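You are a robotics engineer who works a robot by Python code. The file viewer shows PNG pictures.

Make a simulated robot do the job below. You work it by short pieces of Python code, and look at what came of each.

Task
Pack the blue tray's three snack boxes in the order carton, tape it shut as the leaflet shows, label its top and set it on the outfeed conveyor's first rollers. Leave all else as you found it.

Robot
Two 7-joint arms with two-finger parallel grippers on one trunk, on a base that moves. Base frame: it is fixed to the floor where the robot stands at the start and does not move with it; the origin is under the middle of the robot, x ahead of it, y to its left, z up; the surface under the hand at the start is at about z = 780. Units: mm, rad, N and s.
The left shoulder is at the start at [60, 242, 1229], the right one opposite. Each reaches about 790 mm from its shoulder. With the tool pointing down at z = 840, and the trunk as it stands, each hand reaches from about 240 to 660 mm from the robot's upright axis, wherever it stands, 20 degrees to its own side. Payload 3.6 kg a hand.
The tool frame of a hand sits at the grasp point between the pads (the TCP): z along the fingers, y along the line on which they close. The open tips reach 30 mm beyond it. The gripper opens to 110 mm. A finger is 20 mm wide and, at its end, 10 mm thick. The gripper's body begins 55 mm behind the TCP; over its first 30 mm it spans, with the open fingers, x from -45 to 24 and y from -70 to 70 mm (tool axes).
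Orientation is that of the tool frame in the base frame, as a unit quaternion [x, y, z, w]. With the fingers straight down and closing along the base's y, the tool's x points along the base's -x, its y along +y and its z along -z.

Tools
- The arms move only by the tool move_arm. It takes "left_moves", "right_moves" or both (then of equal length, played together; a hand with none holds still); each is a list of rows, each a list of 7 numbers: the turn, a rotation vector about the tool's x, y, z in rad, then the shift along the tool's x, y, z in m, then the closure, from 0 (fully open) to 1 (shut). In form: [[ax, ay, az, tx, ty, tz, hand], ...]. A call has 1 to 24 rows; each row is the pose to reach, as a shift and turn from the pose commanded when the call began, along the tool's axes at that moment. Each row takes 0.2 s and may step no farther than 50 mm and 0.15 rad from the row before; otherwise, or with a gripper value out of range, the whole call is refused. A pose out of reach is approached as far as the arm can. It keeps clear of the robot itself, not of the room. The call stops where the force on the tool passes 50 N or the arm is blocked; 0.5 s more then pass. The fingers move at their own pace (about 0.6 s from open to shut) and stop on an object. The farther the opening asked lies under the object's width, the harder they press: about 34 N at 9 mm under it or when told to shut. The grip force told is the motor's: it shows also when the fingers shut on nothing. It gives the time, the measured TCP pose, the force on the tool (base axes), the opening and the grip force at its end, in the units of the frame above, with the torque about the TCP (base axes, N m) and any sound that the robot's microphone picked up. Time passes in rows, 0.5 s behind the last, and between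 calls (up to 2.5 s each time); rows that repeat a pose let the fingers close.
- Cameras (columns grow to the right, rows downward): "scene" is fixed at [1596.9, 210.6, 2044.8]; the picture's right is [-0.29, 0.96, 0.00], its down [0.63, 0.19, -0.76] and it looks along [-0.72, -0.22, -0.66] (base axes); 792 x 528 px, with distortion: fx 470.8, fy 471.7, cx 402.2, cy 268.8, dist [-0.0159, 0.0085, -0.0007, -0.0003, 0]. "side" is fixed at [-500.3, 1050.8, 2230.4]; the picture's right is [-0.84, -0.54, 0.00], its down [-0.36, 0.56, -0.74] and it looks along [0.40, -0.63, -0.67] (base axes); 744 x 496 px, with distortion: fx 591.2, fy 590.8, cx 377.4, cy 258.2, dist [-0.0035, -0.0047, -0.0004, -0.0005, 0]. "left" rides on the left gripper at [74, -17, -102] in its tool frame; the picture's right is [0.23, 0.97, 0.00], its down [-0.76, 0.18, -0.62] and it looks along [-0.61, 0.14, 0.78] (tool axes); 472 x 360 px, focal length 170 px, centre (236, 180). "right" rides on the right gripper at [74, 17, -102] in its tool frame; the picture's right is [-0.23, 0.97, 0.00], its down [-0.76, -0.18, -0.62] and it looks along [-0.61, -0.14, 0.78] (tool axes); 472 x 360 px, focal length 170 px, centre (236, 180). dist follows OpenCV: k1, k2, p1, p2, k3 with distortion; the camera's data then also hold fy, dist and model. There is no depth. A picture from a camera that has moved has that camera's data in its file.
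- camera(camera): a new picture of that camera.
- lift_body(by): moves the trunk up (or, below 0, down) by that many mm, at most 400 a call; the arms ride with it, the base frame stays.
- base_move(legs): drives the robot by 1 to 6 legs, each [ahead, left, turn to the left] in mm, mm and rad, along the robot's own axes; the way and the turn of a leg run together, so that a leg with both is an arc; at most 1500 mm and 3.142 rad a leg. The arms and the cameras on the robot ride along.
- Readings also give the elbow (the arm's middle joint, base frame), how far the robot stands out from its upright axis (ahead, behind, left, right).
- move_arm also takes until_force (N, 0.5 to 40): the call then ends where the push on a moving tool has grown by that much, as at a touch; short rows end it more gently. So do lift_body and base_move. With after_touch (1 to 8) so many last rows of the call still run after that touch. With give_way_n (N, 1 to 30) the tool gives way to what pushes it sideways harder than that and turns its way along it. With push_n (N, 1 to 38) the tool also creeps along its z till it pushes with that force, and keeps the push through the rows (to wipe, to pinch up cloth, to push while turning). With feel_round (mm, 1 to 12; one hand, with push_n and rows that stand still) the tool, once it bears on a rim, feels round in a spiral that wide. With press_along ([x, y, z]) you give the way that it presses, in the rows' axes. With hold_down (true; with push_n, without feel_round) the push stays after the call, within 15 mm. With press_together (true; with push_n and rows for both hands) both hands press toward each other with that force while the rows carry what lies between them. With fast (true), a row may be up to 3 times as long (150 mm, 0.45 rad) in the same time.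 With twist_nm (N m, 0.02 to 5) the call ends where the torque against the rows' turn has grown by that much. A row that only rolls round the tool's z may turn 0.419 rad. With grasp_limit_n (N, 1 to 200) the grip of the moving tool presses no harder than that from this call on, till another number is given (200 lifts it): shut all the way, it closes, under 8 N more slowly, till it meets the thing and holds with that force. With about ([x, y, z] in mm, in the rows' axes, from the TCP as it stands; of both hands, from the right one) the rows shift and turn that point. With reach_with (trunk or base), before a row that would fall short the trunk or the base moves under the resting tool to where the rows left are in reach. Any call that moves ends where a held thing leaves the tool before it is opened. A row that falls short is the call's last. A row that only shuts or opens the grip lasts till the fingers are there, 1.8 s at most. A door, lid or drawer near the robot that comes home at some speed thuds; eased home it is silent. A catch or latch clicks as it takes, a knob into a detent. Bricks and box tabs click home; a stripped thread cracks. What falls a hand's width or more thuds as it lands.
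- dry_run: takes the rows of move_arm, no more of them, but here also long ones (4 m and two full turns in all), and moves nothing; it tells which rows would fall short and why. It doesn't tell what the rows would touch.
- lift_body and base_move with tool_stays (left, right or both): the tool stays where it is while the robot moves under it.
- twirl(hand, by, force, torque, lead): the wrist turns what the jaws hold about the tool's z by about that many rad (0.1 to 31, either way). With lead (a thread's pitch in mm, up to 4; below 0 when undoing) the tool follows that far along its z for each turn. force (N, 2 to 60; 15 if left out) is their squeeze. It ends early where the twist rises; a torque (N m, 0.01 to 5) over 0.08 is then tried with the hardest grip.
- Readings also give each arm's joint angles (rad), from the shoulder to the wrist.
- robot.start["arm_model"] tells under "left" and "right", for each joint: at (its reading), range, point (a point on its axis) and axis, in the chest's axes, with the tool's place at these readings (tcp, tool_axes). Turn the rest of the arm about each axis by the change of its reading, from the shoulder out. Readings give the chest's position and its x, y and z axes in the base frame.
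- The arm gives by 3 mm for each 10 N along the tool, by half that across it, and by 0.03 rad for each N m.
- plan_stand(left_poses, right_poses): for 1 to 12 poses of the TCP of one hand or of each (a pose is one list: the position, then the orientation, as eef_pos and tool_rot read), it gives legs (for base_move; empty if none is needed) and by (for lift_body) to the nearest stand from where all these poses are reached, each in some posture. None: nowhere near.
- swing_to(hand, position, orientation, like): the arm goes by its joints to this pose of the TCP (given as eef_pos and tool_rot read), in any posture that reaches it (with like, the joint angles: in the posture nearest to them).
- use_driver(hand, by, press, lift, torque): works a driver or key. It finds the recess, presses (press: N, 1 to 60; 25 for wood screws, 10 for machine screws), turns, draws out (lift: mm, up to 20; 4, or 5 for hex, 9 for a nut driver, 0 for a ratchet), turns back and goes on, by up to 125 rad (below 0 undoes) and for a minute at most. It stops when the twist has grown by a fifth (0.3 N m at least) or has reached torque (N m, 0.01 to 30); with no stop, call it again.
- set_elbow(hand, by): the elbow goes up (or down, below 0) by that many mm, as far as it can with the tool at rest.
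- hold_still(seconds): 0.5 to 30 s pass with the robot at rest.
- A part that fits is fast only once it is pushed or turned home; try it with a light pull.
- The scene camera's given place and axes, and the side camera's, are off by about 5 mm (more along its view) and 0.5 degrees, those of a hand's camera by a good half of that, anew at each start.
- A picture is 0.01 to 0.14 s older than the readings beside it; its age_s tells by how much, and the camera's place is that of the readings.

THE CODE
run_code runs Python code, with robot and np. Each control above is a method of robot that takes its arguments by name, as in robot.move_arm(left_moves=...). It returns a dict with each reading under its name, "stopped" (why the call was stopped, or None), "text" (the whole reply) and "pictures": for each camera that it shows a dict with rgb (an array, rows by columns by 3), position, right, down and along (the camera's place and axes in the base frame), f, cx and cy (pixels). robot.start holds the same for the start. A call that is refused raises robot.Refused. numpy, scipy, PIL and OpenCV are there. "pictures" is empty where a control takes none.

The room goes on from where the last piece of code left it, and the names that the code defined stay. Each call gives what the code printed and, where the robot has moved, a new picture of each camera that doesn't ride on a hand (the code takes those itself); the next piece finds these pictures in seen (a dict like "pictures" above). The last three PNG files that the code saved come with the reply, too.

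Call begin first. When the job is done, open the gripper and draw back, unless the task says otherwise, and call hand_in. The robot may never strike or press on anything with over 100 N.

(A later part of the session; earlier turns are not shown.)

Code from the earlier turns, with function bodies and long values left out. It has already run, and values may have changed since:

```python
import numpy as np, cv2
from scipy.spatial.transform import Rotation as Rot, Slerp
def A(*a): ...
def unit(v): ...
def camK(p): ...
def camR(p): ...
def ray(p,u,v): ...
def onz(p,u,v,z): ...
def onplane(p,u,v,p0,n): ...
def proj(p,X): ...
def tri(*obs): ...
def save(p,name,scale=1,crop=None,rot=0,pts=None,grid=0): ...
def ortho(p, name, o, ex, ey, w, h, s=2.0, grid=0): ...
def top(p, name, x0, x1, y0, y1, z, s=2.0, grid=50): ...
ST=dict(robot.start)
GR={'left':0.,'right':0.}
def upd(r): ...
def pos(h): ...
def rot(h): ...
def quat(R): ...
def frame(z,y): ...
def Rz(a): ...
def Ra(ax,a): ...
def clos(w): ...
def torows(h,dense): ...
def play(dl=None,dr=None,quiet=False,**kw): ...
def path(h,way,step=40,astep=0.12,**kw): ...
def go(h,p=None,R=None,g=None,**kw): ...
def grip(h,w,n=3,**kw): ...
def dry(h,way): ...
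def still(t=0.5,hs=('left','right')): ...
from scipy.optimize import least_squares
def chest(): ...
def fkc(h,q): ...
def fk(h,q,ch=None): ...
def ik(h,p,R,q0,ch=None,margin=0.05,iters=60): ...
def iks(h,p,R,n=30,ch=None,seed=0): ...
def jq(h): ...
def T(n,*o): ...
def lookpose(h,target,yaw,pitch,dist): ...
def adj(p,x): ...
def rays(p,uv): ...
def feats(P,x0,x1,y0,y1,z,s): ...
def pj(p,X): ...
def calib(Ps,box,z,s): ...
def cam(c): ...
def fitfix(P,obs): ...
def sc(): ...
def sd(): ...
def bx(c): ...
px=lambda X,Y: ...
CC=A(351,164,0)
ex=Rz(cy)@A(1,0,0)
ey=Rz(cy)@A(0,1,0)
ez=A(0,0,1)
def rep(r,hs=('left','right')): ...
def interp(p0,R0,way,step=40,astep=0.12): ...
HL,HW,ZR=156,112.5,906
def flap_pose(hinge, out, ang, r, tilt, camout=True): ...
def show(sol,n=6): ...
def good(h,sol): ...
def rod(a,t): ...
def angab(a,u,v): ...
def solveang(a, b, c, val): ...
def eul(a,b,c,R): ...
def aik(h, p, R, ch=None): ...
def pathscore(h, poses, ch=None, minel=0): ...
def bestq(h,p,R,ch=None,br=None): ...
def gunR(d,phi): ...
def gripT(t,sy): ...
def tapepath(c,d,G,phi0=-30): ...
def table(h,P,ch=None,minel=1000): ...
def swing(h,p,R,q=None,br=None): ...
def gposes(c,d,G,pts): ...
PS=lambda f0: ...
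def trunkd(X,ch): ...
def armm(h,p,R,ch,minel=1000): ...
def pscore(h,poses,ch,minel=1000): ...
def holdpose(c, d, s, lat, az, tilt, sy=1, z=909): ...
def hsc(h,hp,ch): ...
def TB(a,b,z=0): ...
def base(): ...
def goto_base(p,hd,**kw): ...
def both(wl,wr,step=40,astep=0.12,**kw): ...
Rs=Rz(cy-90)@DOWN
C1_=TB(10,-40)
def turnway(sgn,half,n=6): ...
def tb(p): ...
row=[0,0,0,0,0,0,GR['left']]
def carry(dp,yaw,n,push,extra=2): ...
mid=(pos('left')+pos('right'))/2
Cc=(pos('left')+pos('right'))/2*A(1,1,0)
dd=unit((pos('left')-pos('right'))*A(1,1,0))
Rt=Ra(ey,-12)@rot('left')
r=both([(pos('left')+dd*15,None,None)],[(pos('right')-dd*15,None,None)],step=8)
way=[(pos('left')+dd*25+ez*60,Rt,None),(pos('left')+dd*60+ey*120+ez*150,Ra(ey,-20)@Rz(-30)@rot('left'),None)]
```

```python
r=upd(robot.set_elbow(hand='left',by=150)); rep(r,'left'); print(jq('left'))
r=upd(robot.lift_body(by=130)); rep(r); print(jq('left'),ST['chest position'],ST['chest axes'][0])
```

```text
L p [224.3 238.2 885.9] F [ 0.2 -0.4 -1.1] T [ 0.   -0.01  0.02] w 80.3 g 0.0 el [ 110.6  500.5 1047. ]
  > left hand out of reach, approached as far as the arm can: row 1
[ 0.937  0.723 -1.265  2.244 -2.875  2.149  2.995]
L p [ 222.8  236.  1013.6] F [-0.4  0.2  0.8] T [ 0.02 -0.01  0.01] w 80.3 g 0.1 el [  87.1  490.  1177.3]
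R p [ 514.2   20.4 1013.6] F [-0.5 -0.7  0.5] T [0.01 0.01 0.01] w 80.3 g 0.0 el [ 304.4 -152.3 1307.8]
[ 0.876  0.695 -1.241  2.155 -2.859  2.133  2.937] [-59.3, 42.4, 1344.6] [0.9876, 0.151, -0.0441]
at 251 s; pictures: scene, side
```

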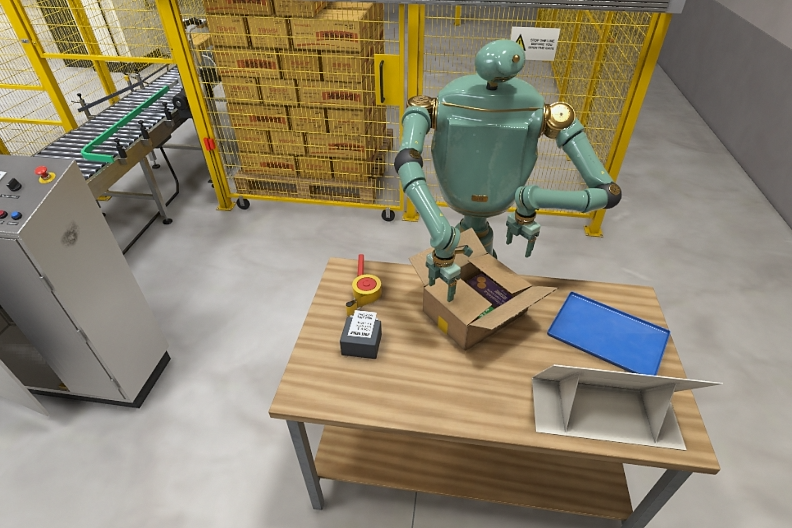

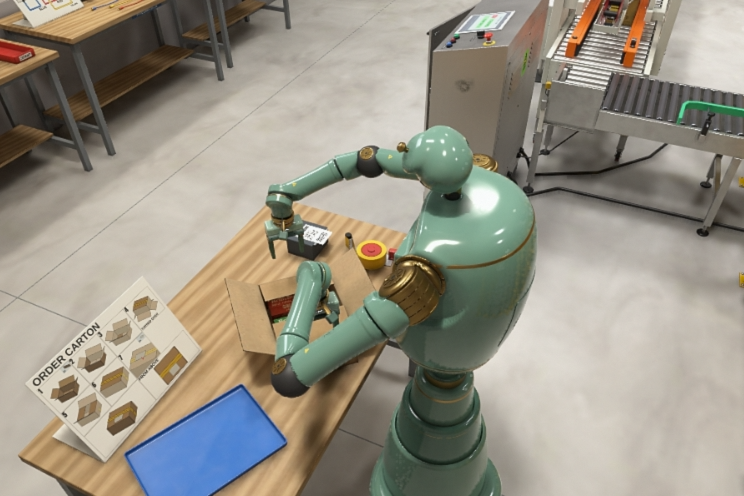

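```python
HL,HW=158.5,114
nl=np.cross(ez,dd)
def chat(p,hd,z):
    # chest pose for a stand
    pit=np.interp(z,[1212,1232,1345,1500],[0.1244,0.1114,0.044,0.0]); fw=np.interp(z,[1212,1232,1345,1500],[44.6,40.5,14,0])
    R=Rz(hd); return A(p[0],p[1],z)+R@A(fw,0,0), R@Ra([0,1,0],np.degrees(pit))
def foldarc(h,co,t0,s):
    out=-nl if h=='left' else nl; hg=Cc+out*HW+dd*s+ez*ZR
    pr=[(18,130,t0),(22,100,t0),(45,92,t0),(70,88,t0),(95,86,t0),(120,86,t0),(140,86,t0),(160,86,min(t0,20)),(176,86,min(t0,15))]
    return [flap_pose(hg,out,a,r,t,co) for a,r,t in pr]
out=[]
for a in (-440,-410,-385):
  for b in (-60,0,60):
    for z in (1250,1345):
      ch=chat(TB(a,b),8.5,z); row=[]
      for h,s in(('left',50),('right',-50)):
        row.append(max((float(round(pscore(h,foldarc(h,co,25,s),ch)[br],2)),co,br) for co in(True,False) for br in(0,1)))
      print(a,b,z,row)
```

```text
-440 -60 1250 [(-9.0, True, 1), (-0.07, True, 1)]
-440 -60 1345 [(-9.0, True, 1), (0.2, True, 0)]
-440 0 1250 [(-9.0, True, 1), (-0.04, True, 1)]
-440 0 1345 [(-9.0, True, 1), (0.23, True, 0)]
-440 60 1250 [(-9.0, True, 1), (0.05, True, 1)]
-440 60 1345 [(-9.0, True, 1), (0.3, True, 0)]
-410 -60 1250 [(0.74, True, 1), (-0.16, True, 1)]
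-410 -60 1345 [(-9.0, True, 1), (0.12, True, 1)]
-410 0 1250 [(0.76, True, 1), (-0.13, True, 1)]
-410 0 1345 [(-9.0, True, 1), (0.15, True, 0)]
-410 60 1250 [(0.58, True, 1), (-0.03, True, 1)]
-410 60 1345 [(-9.0, True, 1), (0.22, True, 0)]
-385 -60 1250 [(0.66, True, 1), (-0.24, True, 1)]
-385 -60 1345 [(0.38, False, 0), (0.06, True, 1)]
-385 0 1250 [(0.76, True, 1), (-0.2, True, 1)]
-385 0 1345 [(0.43, False, 0), (0.09, True, 0)]
-385 60 1250 [(0.6, True, 1), (-0.1, True, 1)]
-385 60 1345 [(0.28, False, 1), (0.15, True, 0)]
at 251 s; pictures: none, as the robot has not moved
```

```python
def foldarc(h,co,t0,s,lean=0):
    out=-nl if h=='left' else nl; hg=Cc+out*HW+dd*s+ez*ZR
    pr=[(14,130,t0),(18,100,t0),(45,92,t0),(70,88,t0),(95,86,t0),(120,86,t0),(140,86,t0),(160,86,min(t0,20)),(176,86,min(t0,15))]
    o=[]
    for a,r,t in pr:
        p,R=flap_pose(hg,out,a,r,t,co); tip=p+30*R[:,2]; R=Ra(nl,lean)@R; o.append((tip-30*R[:,2],R))
    return o
print(Ra(nl,-20)@A(0,0,1),dd)
for a,b,z in [(-410,0,1290),(-400,0,1310),(-390,0,1345),(-400,40,1310)]:
    ch=chat(TB(a,b),8.5,z)
    for h,ss,ts,ls in(('left',(50,80),(15,25),(0,)),('right',(-50,-80),(5,15),(0,-20))):
        row=[(float(round(pscore(h,foldarc(h,co,t,s,l),ch)[br],2)),co,br,s,t,l) for co in(True,False) for br in(0,1) for s in ss for t in ts for l in ls]
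        print(a,b,z,h,sorted(row,reverse=True)[:5])
```

```text
[ 0.274 -0.205  0.94 ] [-0.801  0.599 -0.   ]
-410 0 1290 left [(0.8, True, 1, 80, 15, 0), (0.75, True, 1, 80, 25, 0), (0.74, True, 0, 80, 15, 0), (0.73, True, 1, 50, 15, 0), (0.73, True, 0, 50, 15, 0)]
-410 0 1290 right [(0.4, True, 0, -80, 5, -20), (0.4, False, 1, -80, 5, -20), (0.4, False, 0, -80, 5, -20), (0.38, True, 1, -80, 5, -20), (0.34, True, 1, -80, 15, -20)]
-400 0 1310 left [(0.8, True, 0, 80, 15, 0), (0.79, True, 1, 80, 15, 0), (0.74, True, 1, 80, 25, 0), (0.73, True, 1, 50, 15, 0), (0.73, True, 0, 50, 15, 0)]
-400 0 1310 right [(0.42, True, 0, -80, 5, -20), (0.42, False, 1, -80, 5, -20), (0.42, False, 0, -80, 5, -20), (0.37, True, 1, -80, 5, -20), (0.36, True, 0, -80, 15, -20)]
-390 0 1345 left [(0.8, True, 0, 80, 15, 0), (0.76, True, 1, 80, 15, 0), (0.7, True, 1, 50, 15, 0), (0.7, True, 0, 50, 15, 0), (0.69, False, 1, 80, 15, 0)]
-390 0 1345 right [(0.48, True, 0, -80, 5, -20), (0.48, False, 1, -80, 5, -20), (0.44, True, 0, -80, 15, -20), (0.44, False, 1, -80, 15, -20), (0.4, True, 0, -50, 5, -20)]
-400 40 1310 left [(0.7, True, 1, 80, 25, 0), (0.7, True, 1, 80, 15, 0), (0.7, True, 0, 80, 25, 0), (0.7, True, 0, 80, 15, 0), (0.7, False, 1, 80, 15, 0)]
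-400 40 1310 right [(0.47, True, 0, -80, 5, -20), (0.47, False, 1, -80, 5, -20), (0.45, True, 1, -80, 5, -20), (0.45, False, 0, -80, 5, -20), (0.43, True, 1, -80, 15, -20)]
at 251 s; pictures: none, as the robot has not moved
```

```python
way=[(pos('left')+ey*60+ex*10+ez*15,Rz(-35)@rot('left'),1),(pos('left')+ey*220+ex*90+ez*50,Rz(-55)@rot('left'),1)]
r=dry('left',way)
if 'every row' in r['text']:
    path('left',way); print(jq('left'))
    go('right',pos('right')+A(-90,-150,50),None,1)
    goto_base(TB(-395,10),8.5)
    AL=foldarc('left',True,15,45); AR=foldarc('right',False,8,-50,-20)
    wl=[(AL[0][0]-nl*10+ez*110,AL[0][1],1),(AL[0][0],AL[0][1],1)]; wr=[(AR[0][0]+nl*10+ez*110,AR[0][1],1),(AR[0][0],AR[0][1],1)]
    dry('left',wl+[(p,R,1) for p,R in AL[1:]]); dry('right',wr+[(p,R,1) for p,R in AR[1:]])
```

```text
dry: every row is in reach
L p [ 277.6  467.2 1067.1] F [ 0.4  0.8 -0.1] T [ 0.    0.   -0.02] w 24.1 g 0.0 el [  12.7  583.  1282.5]
[ 1.114  1.171 -1.229  1.845 -2.36   1.819  1.47 ]
R p [ 423.3 -130.1 1064. ] F [-0.2 -1.1 -0.2] T [0.02 0.   0.02] w 0.0 g 26.5 el [ 271.  -341.6 1385.6]
L p [ 312.   541.4 1068. ] F [1.1 0.  0.2] T [ 0.06  0.02 -0.02] w 0.0 g 26.4 el [  44.6  655.4 1281.1]
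R p [ 453.6  -56.5 1064.9] F [1.3 0.  0.1] T [ 0.02  0.   -0.02] w 0.0 g 26.6 el [ 298.4 -261.7 1386.3]
  base [-43.2   112.9     0.151] aim [-41.139 115.505] 0.14835298641951802
dry: every row is in reach
dry: every row is in reach
at 259 s; pictures: scene, side
```

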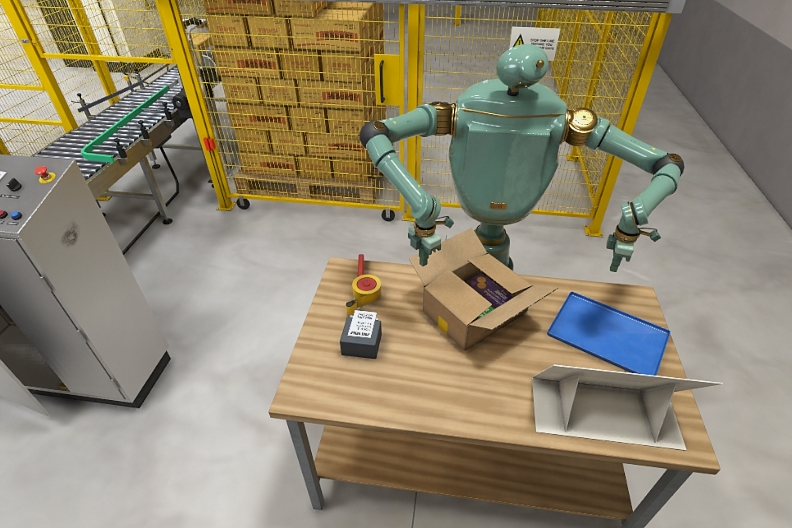

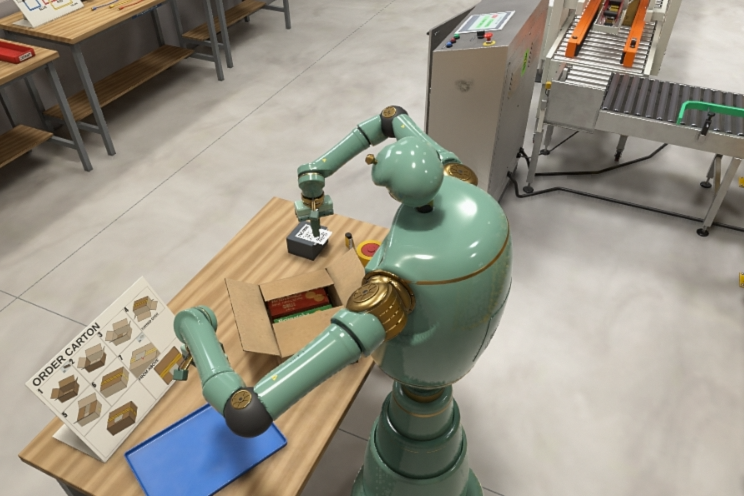

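```python
both(wl,wr)
save(cam('scene'),'a.png',4,(380,190,640,370))
both([(p,R,1) for p,R in AL[1:5]],[(p,R,1) for p,R in AR[1:5]],step=10)
save(cam('scene'),'b.png',4,(380,190,640,370))
```

```text
L p [480.9 352.5 966.6] F [-0.1  0.4 -0.2] T [ 0.   -0.01 -0.03] w 0.0 g 26.2 el [ 234.7  435.7 1231.1]
R p [ 272.9 -103.2  965.1] F [-0.2 -0.1  0.4] T [-0.01 -0.02  0.02] w 0.0 g 26.2 el [ 199.7 -375.4 1307.6]
L p [ 402.4  250.1 1019.2] F [3.7 9.  1.3] T [ 0.19 -0.1  -0.01] w 0.0 g 25.6 el [ 215.9  482.3 1223.2]
R p [ 347.7    0.9 1019.8] F [-4.7 -8.9  2. ] T [-0.19  0.12  0.12] w 0.0 g 26.9 el [ 281.1 -299.4 1321. ]
at 270 s; pictures: scene, side, a.png, b.png
```

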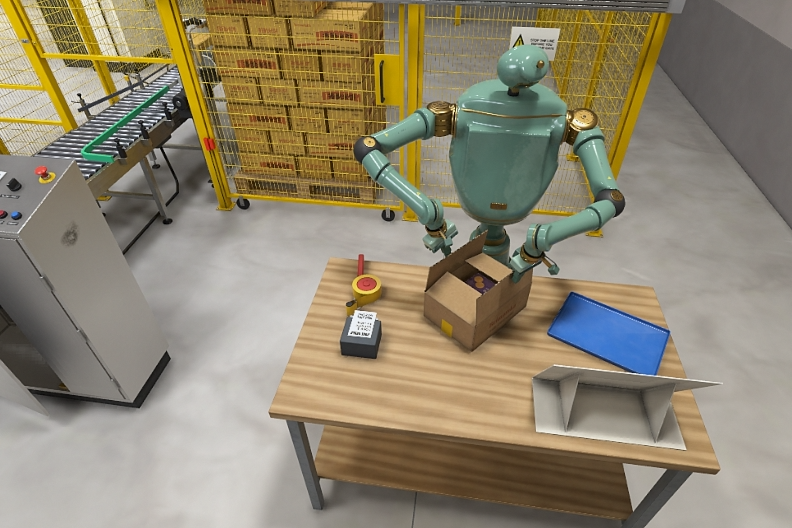

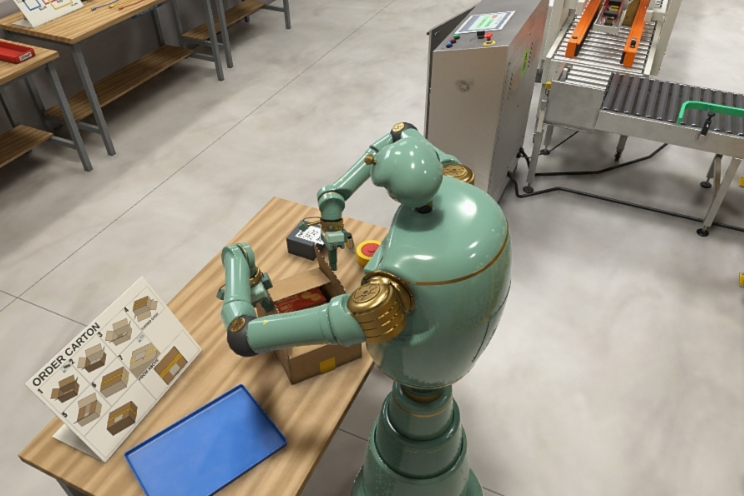

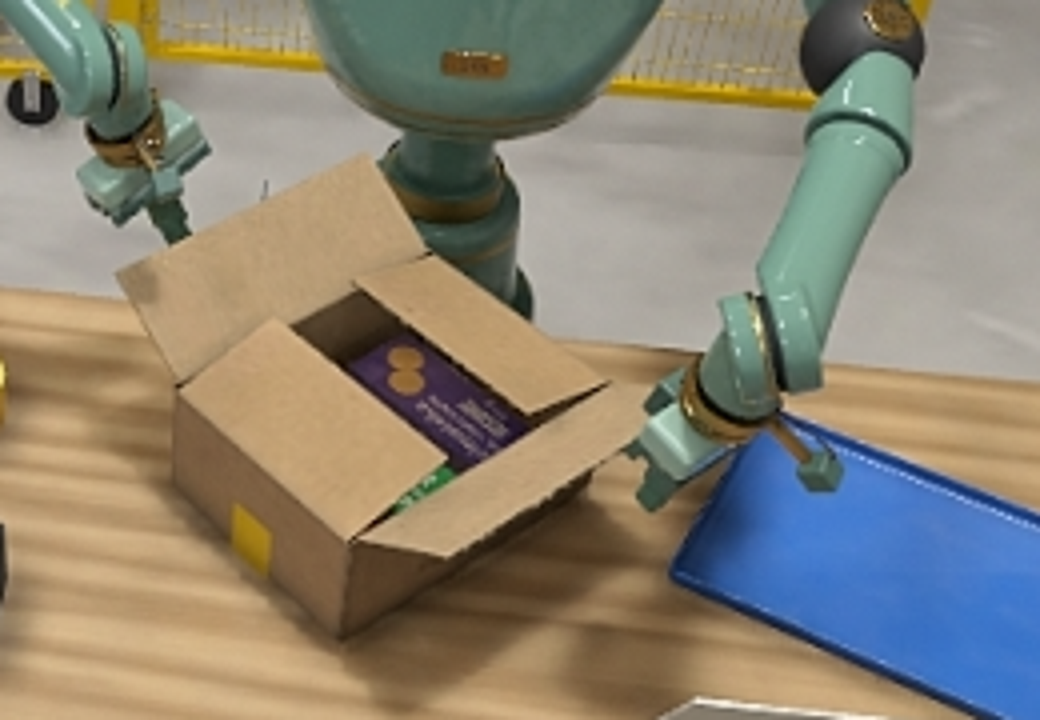

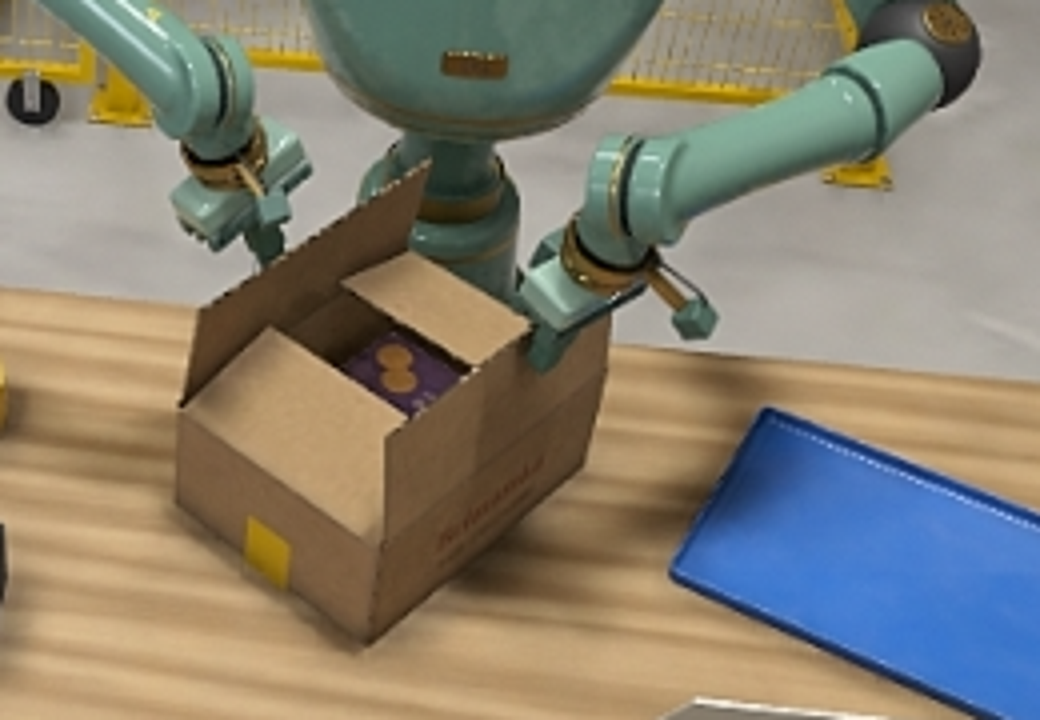

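```python
both([(AL[3][0],AL[3][1],1),(AL[2][0]+ez*20,AL[2][1],1),(AL[2][0]+ez*100,AL[2][1],1)],[(AR[3][0],AR[3][1],1),(AR[2][0]+ez*20,AR[2][1],1),(AR[2][0]+ez*100,AR[2][1],1)],step=15)
P=cam('scene'); save(P,'a.png',6,(400,220,580,370),grid=10)
PL=cam('left'); save(PL,'b.png',2.5,grid=20)
```

```text
L p [ 442.9  299.8 1099.2] F [-0.2 -0.2  0.5] T [ 0.02 -0.04  0.  ] w 0.0 g 26.0 el [ 229.7  498.4 1280.7]
R p [ 307.8  -54.5 1099.1] F [-0.3  0.3  0.4] T [-0.01 -0.01  0.  ] w 0.0 g 26.2 el [ 218.1 -363.7 1358.2]
at 275 s; pictures: scene, side, a.png, b.png
```

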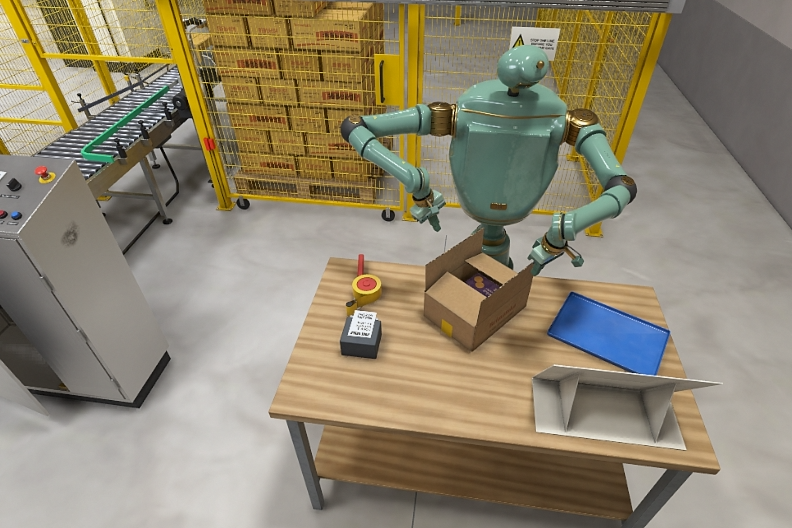

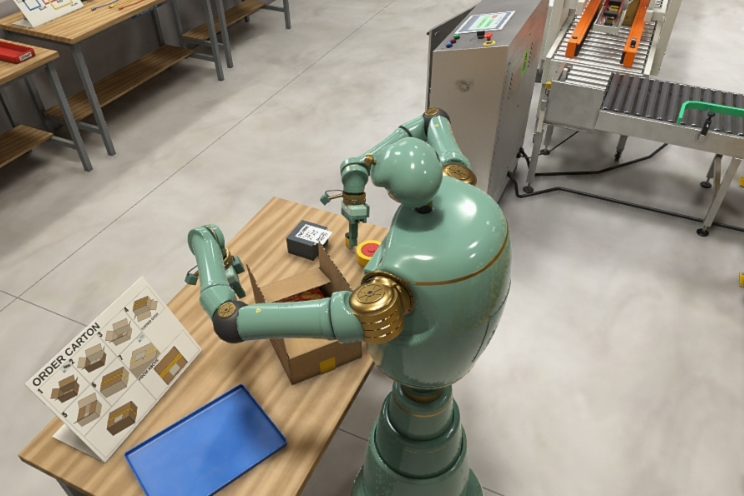

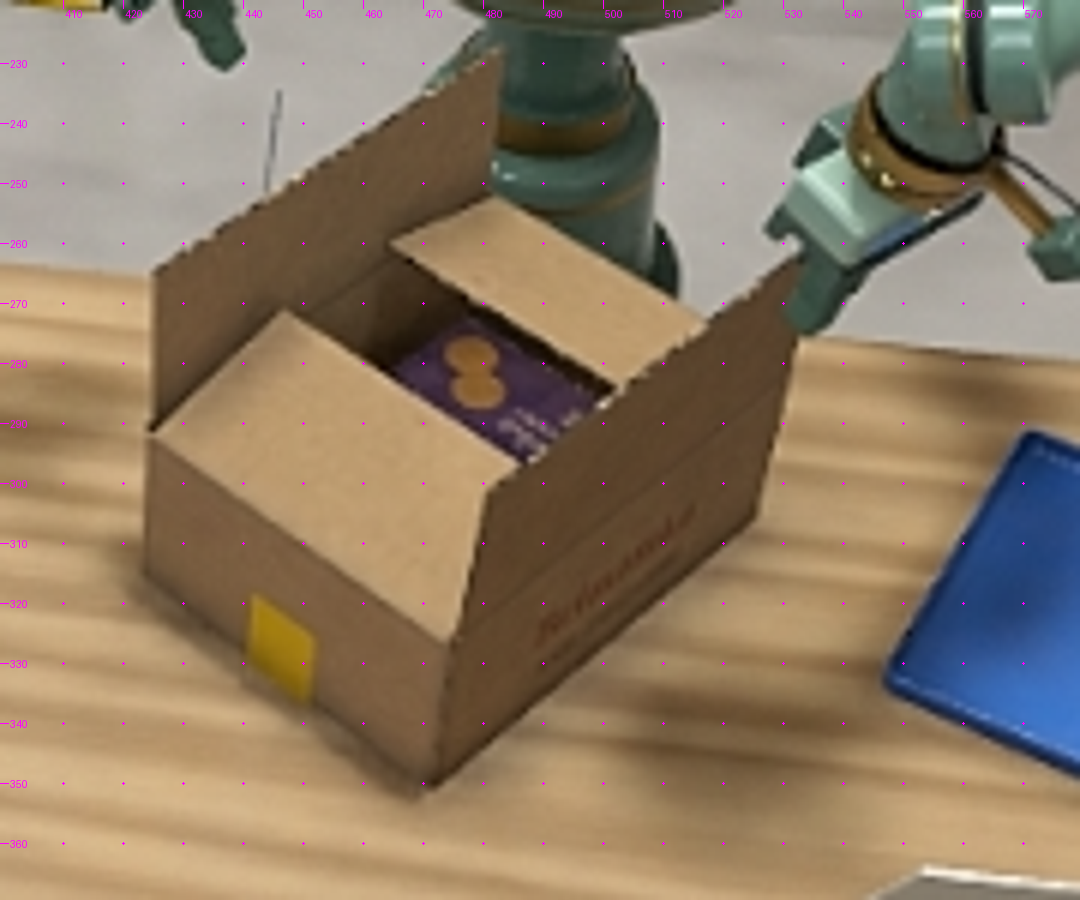

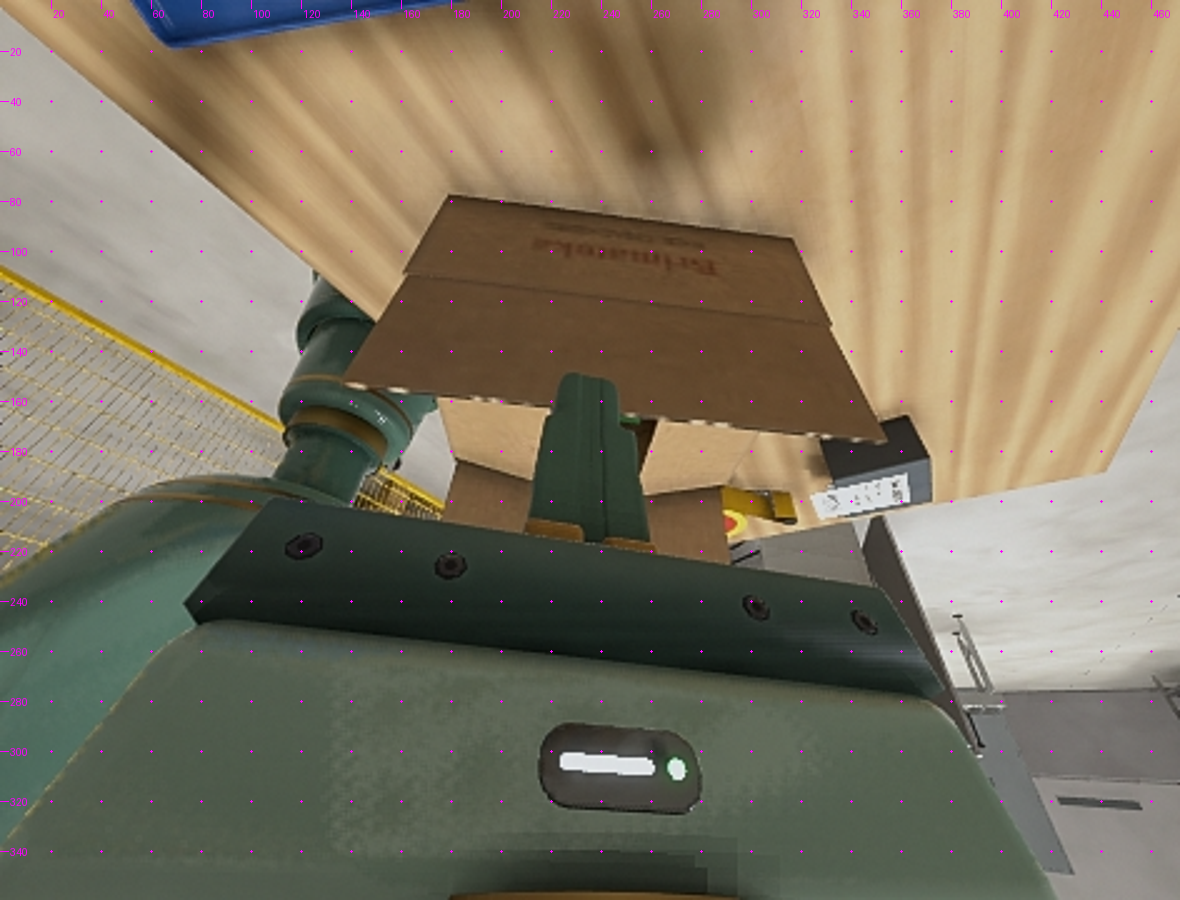

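```python
def cpt(s,l,z,c=None,d=None):
    c=Cc if c is None else c; d=dd if d is None else d
    return c+d*s+np.cross(ez,d)*l+ez*z
def cloc(p): return A((p-Cc)@dd,(p-Cc)@nl,p[2])
def fitcarton(obs,setit=True):
    # obs: (picture,u,v,s,l,z)
    global Cc,dd,nl
    def f(x):
        c=A(x[0],x[1],0); d=Rz(x[2])@A(1,0,0)
        return np.concatenate([proj(P,cpt(s,l,z,c,d))[0]-A(u,v) for P,u,v,s,l,z in obs])
    r=least_squares(f,[Cc[0],Cc[1],np.degrees(np.arctan2(dd[1],dd[0]))]); print('carton',r.x,'res',r.fun.round(1))
    if setit: Cc=A(r.x[0],r.x[1],0); dd=Rz(r.x[2])@A(1,0,0); nl=np.cross(ez,dd)
    return r.x
H=HL;W_=HW
fitcarton([(P,423.5,315,-H,W_,780),(P,471.5,351.5,-H,-W_,780),(P,525.5,305.5,H,-W_,780),(P,424.5,291.3,-H,W_,906),(P,474.5,326.5,-H,-W_,906),(P,481.5,252,H,W_,906),
  (PL,179,77,H,-W_,780),(PL,316.5,95,-H,-W_,780),(PL,161,108,H,-W_,906),(PL,332,129.5,-H,-W_,906)])
print('far-left flap tips',cloc(T('',(P,480.5,301),(PL,354,176))),cloc(T('',(P,532,261),(PL,137,152))))
print('near flap tips',cloc(onplane(P,424.8,264.5,cpt(-H,0,0),dd)),cloc(onplane(P,483,228,cpt(H,0,0),dd)))
print('short tips',cloc(onplane(P,447,271,cpt(0,110,0),nl)),cloc(onplane(P,464,260,cpt(0,110,0),nl)))
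```

```text
carton [366.418 127.431 149.702] res [-1.3  0.8 -1.7  0.3 -0.1  0.1 -1.4 -0.3 -1.1  0.4  0.2 -0.7 -1.9 -0.5  0.9 -0.3 -2.2  0.6  1.1  0. ]
 [ 557.287  155.908 1021.937] [1.0, 1.0]
 [269.115 292.72  988.086] [5.9, 5.9]
far-left flap tips [-150.433 -120.88  1021.937] [167.4   -93.625 988.086]
near flap tips [-158.5    110.946 1029.197] [ 158.5    122.774 1011.204]
short tips [-43.234 110.    931.015] [ 48.515 110.    928.895]
at 275 s; pictures: none, as the robot has not moved
```

```python
Rv=frame(-ez,np.cross(-ez,-nl))
print(np.degrees(np.linalg.norm(Rot.from_matrix(rot('left').T@Rv).as_rotvec())))
way=[(cpt(72,0,1100),Rv,1),(cpt(72,0,960),Rv,1)]
r=dry('left',way+[(cpt(80,0,890),Rv,1)])
go('right',pos('right')+A(0,-80,0))
path('left',way)
for z in (936,926,916,906,896):
    r=go('left',cpt(72+(936-z)*0.2,0,z),Rv,step=5,until_force=8)
    r2=upd(robot.hold_still(seconds=0.6)); print(z,'F',r2['left_contact_force'],cloc(pos('left')))
    if r['stopped']: break
save(cam('scene'),'a.png',6,(400,220,580,370),grid=10)
go('left',cpt(72,0,1000),Rv,step=15)
P=cam('scene');save(P,'b.png',6,(400,220,580,370),grid=10)
```

```text
16.581838781911088
dry: every row is in reach
R p [ 308.3 -135.2 1097.4] F [ 0.1  0.2 -0.4] T [0.   0.01 0.02] w 0.0 g 26.8 el [ 150.8 -409.6 1345.2]
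L p [302.3 164.2 959.6] F [-0.3 -1.   0.5] T [-0.02 -0.01  0.  ] w 0.0 g 26.3 el [ 223.7  436.8 1203.2]
L p [306.7 163.2 936.8] F [-0.8 -0.4  1.2] T [0.01 0.   0.01] w 0.0 g 26.0 el [ 217.2  430.5 1195.9]
936 F [-0.4, 0.7, 0.6] [ 69.607  -0.756 936.8  ]
L p [303.5 164.1 927.2] F [ 1.7 -0.8  1.4] T [ 0.   -0.05  0.  ] w 0.0 g 26.8 el [ 217.7  433.3 1187.5]
926 F [1.8, -0.9, 1.4] [ 72.961   0.045 927.3  ]
L p [300.2 165.8 915.2] F [ 0.8 -2.6  1.3] T [-0.06 -0.05  0.  ] w 0.0 g 26.7 el [ 218.   431.6 1190.2]
916 F [0.7, -2.2, 2.0] [ 76.531   0.278 915.2  ]
L p [297.7 166.9 907.2] F [-1.1  0.6  3.4] T [0.04 0.1  0.  ] w 0.0 g 26.5 el [ 218.   426.7 1182. ]
906 F [-2.2, -0.6, 4.5] [ 79.158   0.539 907.2  ]
L p [297.5 168.1 896.6] F [-1.7 -0.9  3.1] T [0.01 0.05 0.01] w 0.0 g 26.6 el [ 209.7  430.  1176.4]
896 F [-0.9, -0.1, 3.1] [ 79.936  -0.396 896.6  ]
L p [303.7 163.3 997.1] F [-0.1 -0.1 -0.2] T [0.01 0.   0.01] w 0.0 g 26.8 el [ 238.8  441.5 1235.3]
at 291 s; pictures: scene, side, a.png, b.png
```

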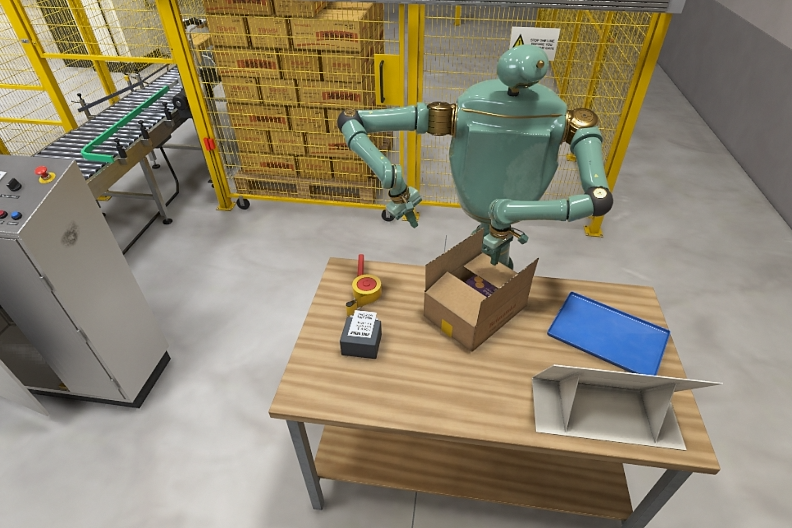

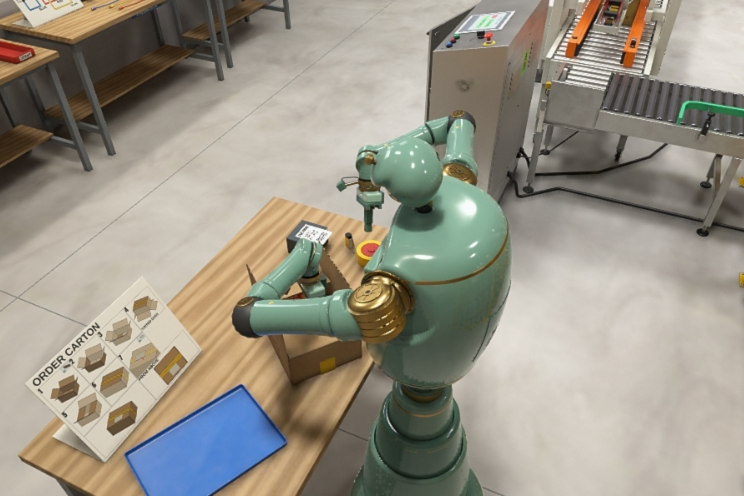

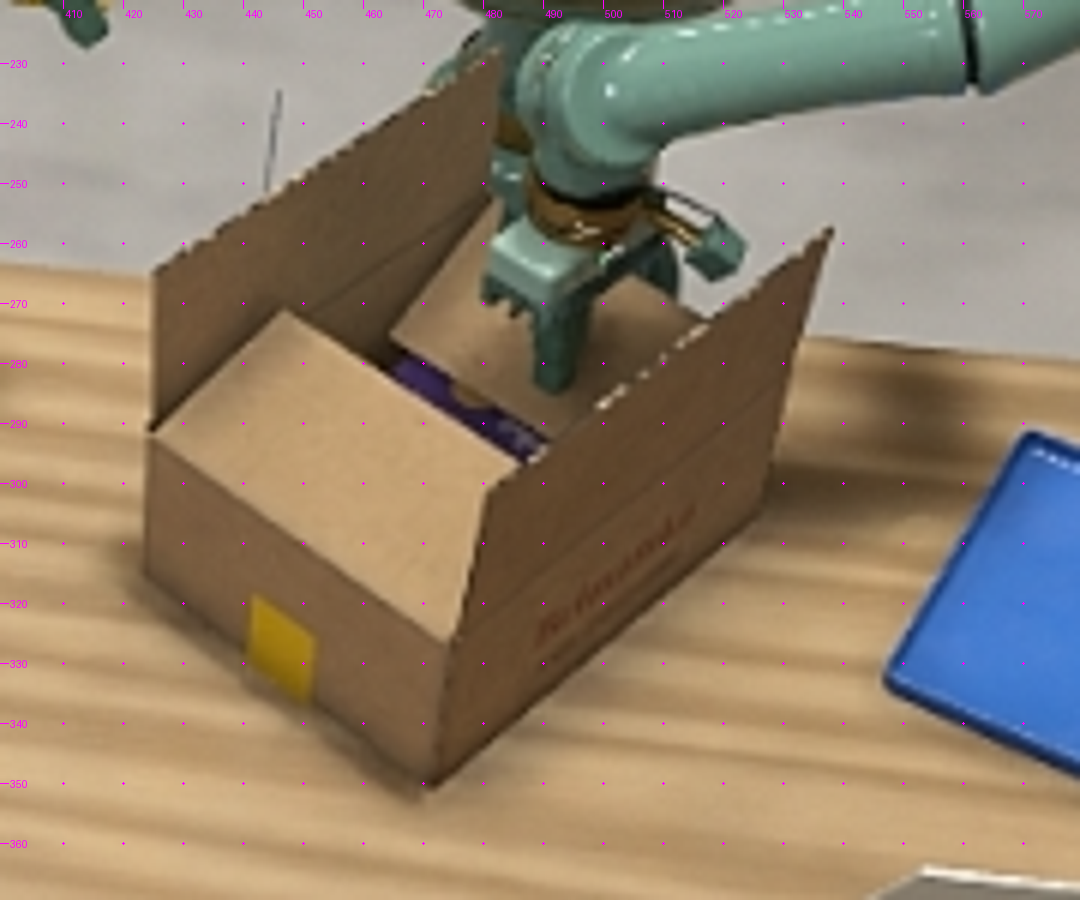

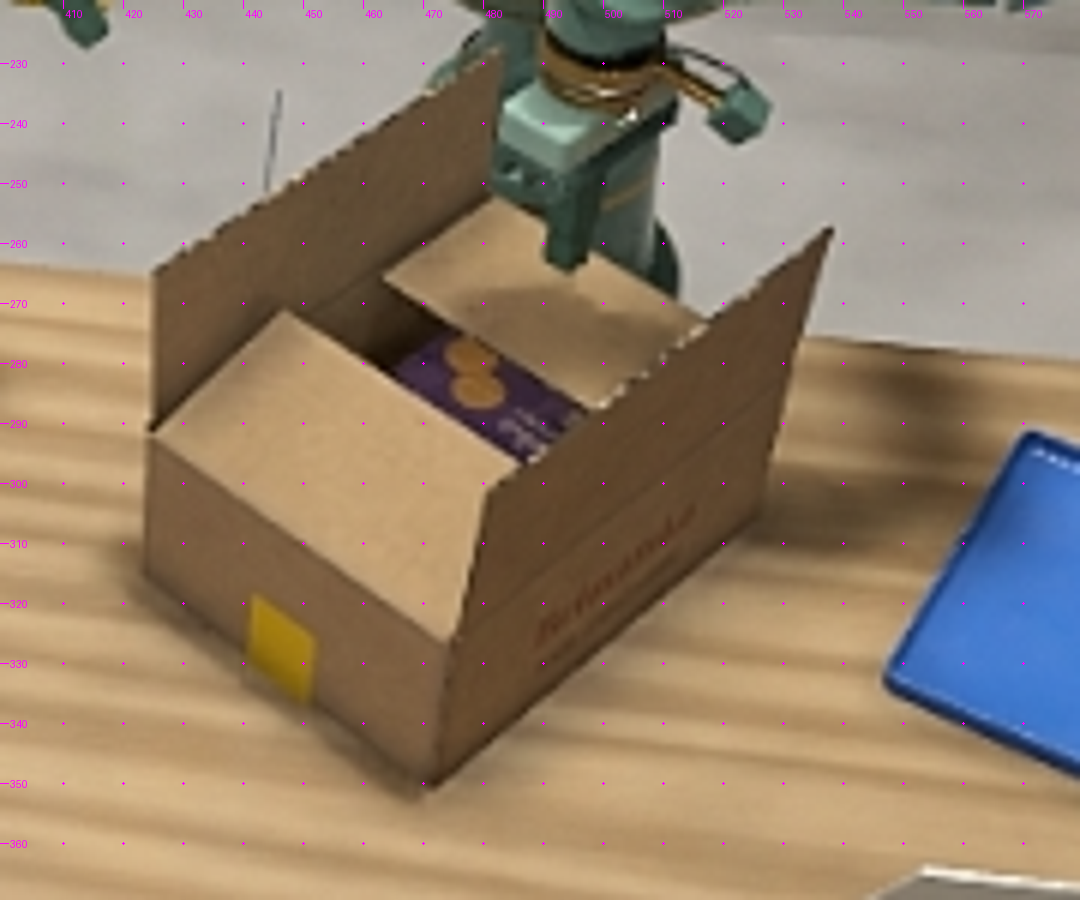

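```python
print('short tip',cloc(onplane(P,463.3,265.3,cpt(0,110,0),nl)))
way=[(cpt(-72,0,1000),Rv,1),(cpt(-72,0,960),Rv,1)]
r=dry('left',way+[(cpt(-80,0,896),Rv,1)])
if 'every row' in r['text']:
    path('left',way)
    path('left',[(cpt(-72,0,936),Rv,1),(cpt(-80,0,897),Rv,1)],step=5,until_force=8)
    still(1,'left')
    path('left',[(cpt(-72,0,936),Rv,1),(cpt(-60,0,1000),Rv,1),(cpt(0,0,1100),Rv,1)],step=20)
    P=cam('scene');save(P,'b.png',6,(400,220,580,370),grid=10)
```

```text
short tip [ 47.801 110.    903.69 ]
dry: left hand would fall short: row 3 (row 3: joint 2 at its end (1 is at the shoulder); short by 17.0 mm and 0.0 rad; the last pose is in reach with the trunk moved by -100.0 mm; with reach_with the robot looks for a place from which the rows are in reach)
at 293 s; pictures: scene, side
```

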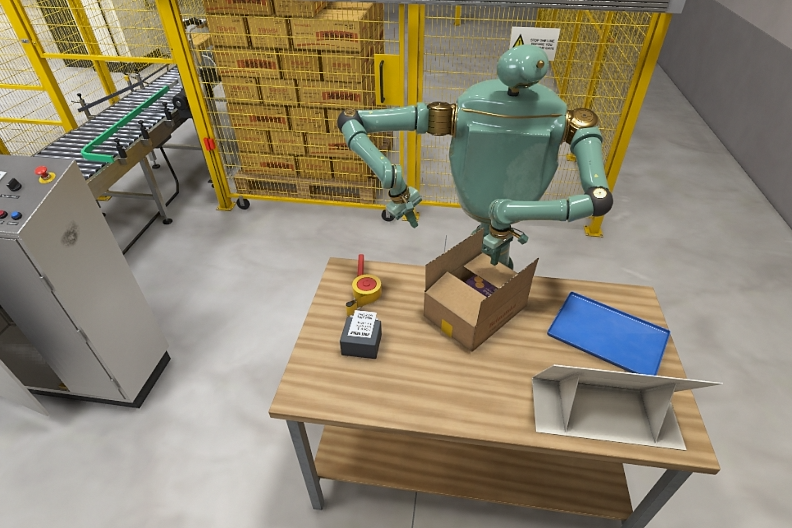

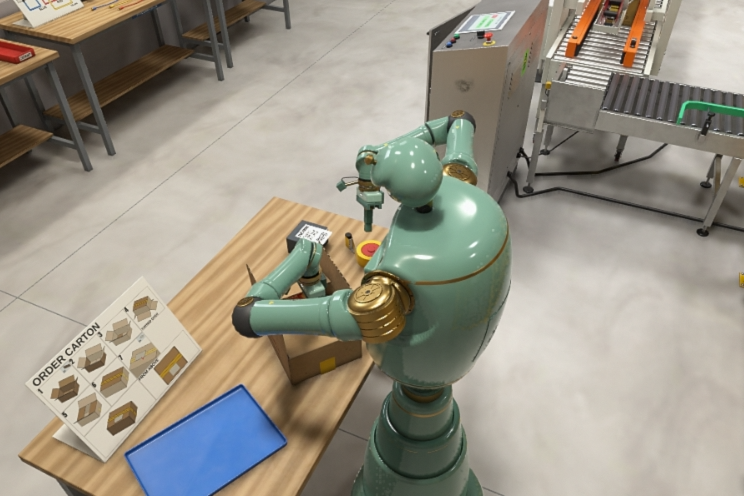

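```python
Rv2=Ra(nl,14)@Rv; print(Rv2[:,2]@dd)
tp=lambda s,z:cpt(s,0,z)-30*Rv2[:,2]
way=[(tp(-72,980),Rv2,1),(tp(-72,930),Rv2,1)]
r=dry('left',way+[(tp(-80,868),Rv2,1)])
if 'every row' in r['text']:
    path('left',way)
    path('left',[(tp(-72,906),Rv2,1),(tp(-80,868),Rv2,1)],step=5,until_force=8)
    still(1,'left'); print(cloc(pos('left')+30*rot('left')[:,2]))
    path('left',[(tp(-72,906),Rv2,1),(tp(-50,980),Rv2,1),(cpt(0,0,1100),Rv,1)],step=20)
    P=cam('scene');save(P,'b.png',6,(400,220,580,370),grid=10)
```

```text
-0.24192189559966776
dry: every row is in reach
L p [422.5  94.6 961.3] F [ 1.8 -0.7  0.6] T [-0.03  0.    0.  ] w 0.0 g 26.6 el [ 234.2  359.  1207.9]
L p [430.2  90.3 898.3] F [1.3 1.  3.4] T [-0.03 -0.06  0.02] w 0.0 g 26.1 el [ 218.9  328.4 1180.6]
L p [430.1  90.3 898.3] F [1.3 0.5 3.8] T [-0.01 -0.11  0.01] w 0.0 g 26.1 el [ 218.9  328.4 1180.6]
[-81.183  -0.043 869.244]
L p [ 366.7  127.4 1099.5] F [ 0.7 -0.4  0.4] T [0.   0.03 0.  ] w 0.0 g 26.8 el [ 262.1  394.7 1298.5]
at 304 s; pictures: scene, side, b.png
```

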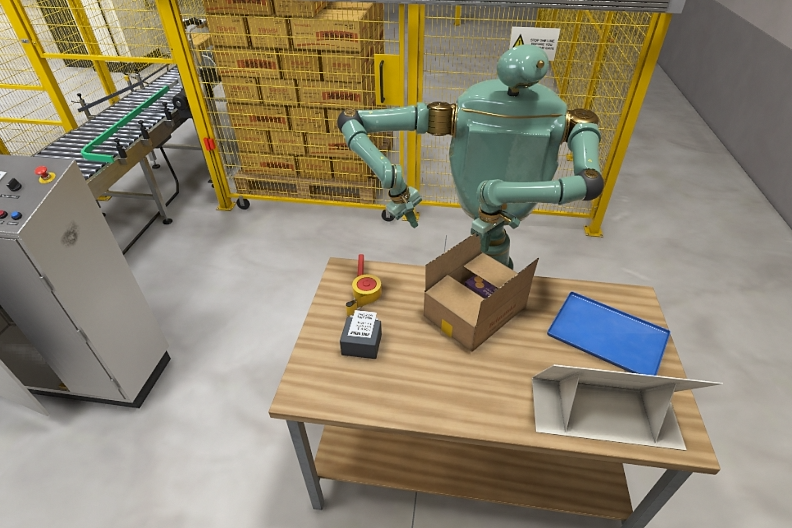

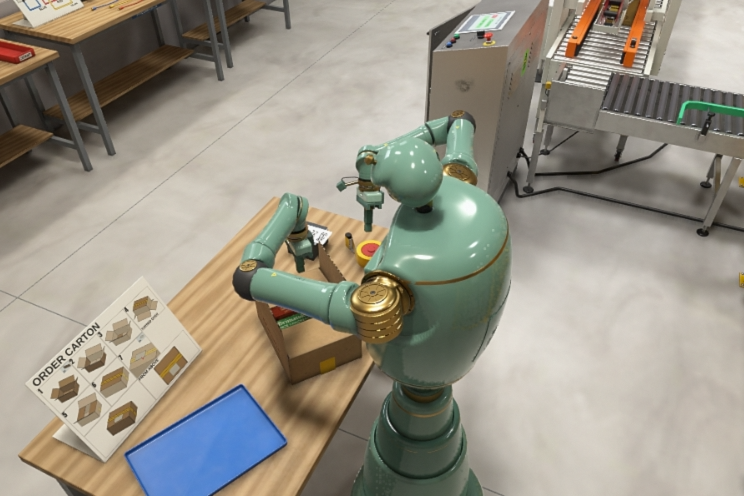

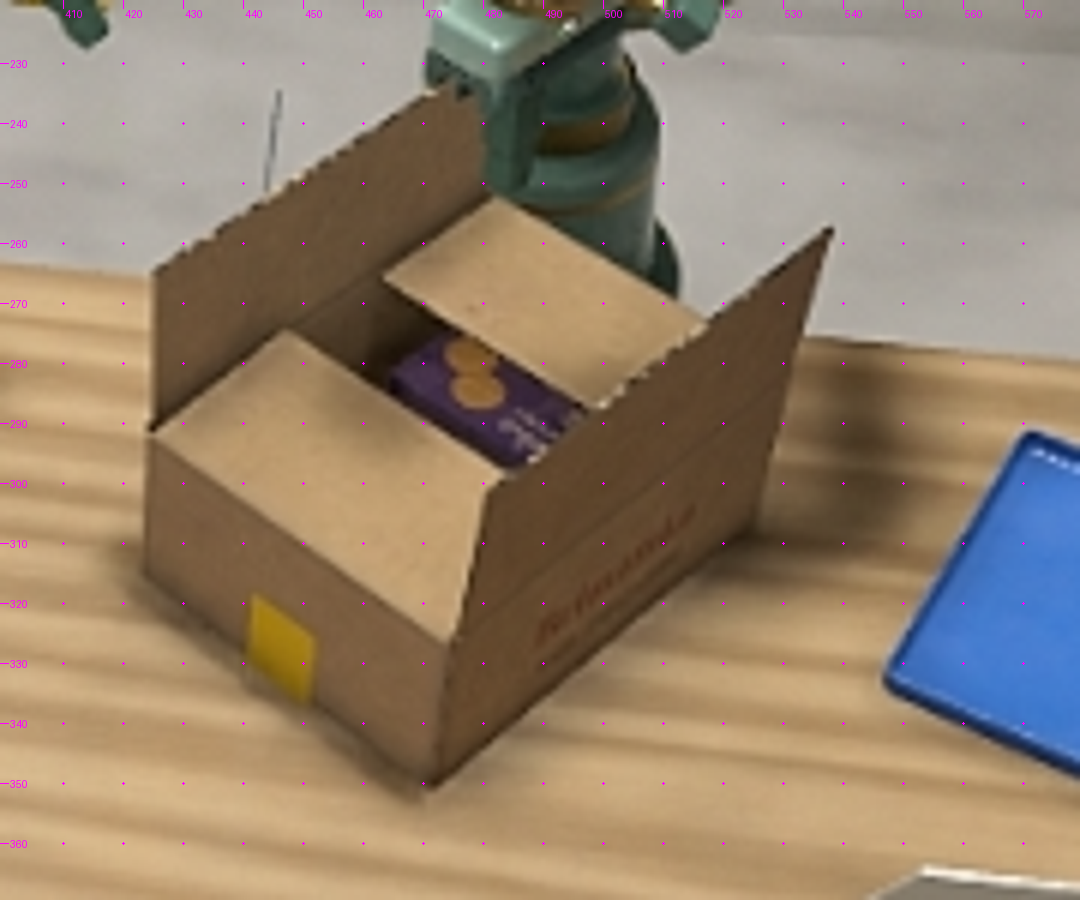

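```python
print('short tip',cloc(onplane(P,447.3,274.3,cpt(0,110,0),nl)))
path('left',[(tp(-50,980),Rv2,1),(tp(-72,925),Rv2,1)])
path('left',[(tp(-72,906),Rv2,1),(tp(-78,875),Rv2,1),(tp(-86,860),Rv2,1)],step=5,until_force=8)
still(1.5,'left'); print(cloc(pos('left')+30*rot('left')[:,2]))
path('left',[(tp(-72,906),Rv2,1),(tp(-50,980),Rv2,1),(cpt(0,0,1100),Rv,1)],step=20)
P=cam('scene');save(P,'b.png',6,(400,220,580,370),grid=10)
```

```text
short tip [-40.084 110.    913.298]
L p [422.6  94.9 953.9] F [-0.2  0.2 -0.1] T [0.   0.01 0.05] w 0.0 g 26.8 el [ 235.4  356.6 1210.9]
L p [433.8  88.1 890.4] F [0.  1.4 3.4] T [-0.02 -0.08 -0.02] w 0.0 g 26.2 el [ 214.3  319.1 1177.1]
L p [433.8  88.1 890.3] F [0.2 0.8 3.4] T [-0.01 -0.08  0.01] w 0.0 g 26.0 el [ 214.3  319.1 1177.1]
[-85.53    0.153 861.256]
L p [ 368.3  126.7 1098.1] F [-0.4  0.1 -0.4] T [ 0.01  0.02 -0.02] w 0.0 g 26.3 el [ 261.2  396.4 1302.7]
at 315 s; pictures: scene, side, b.png
```

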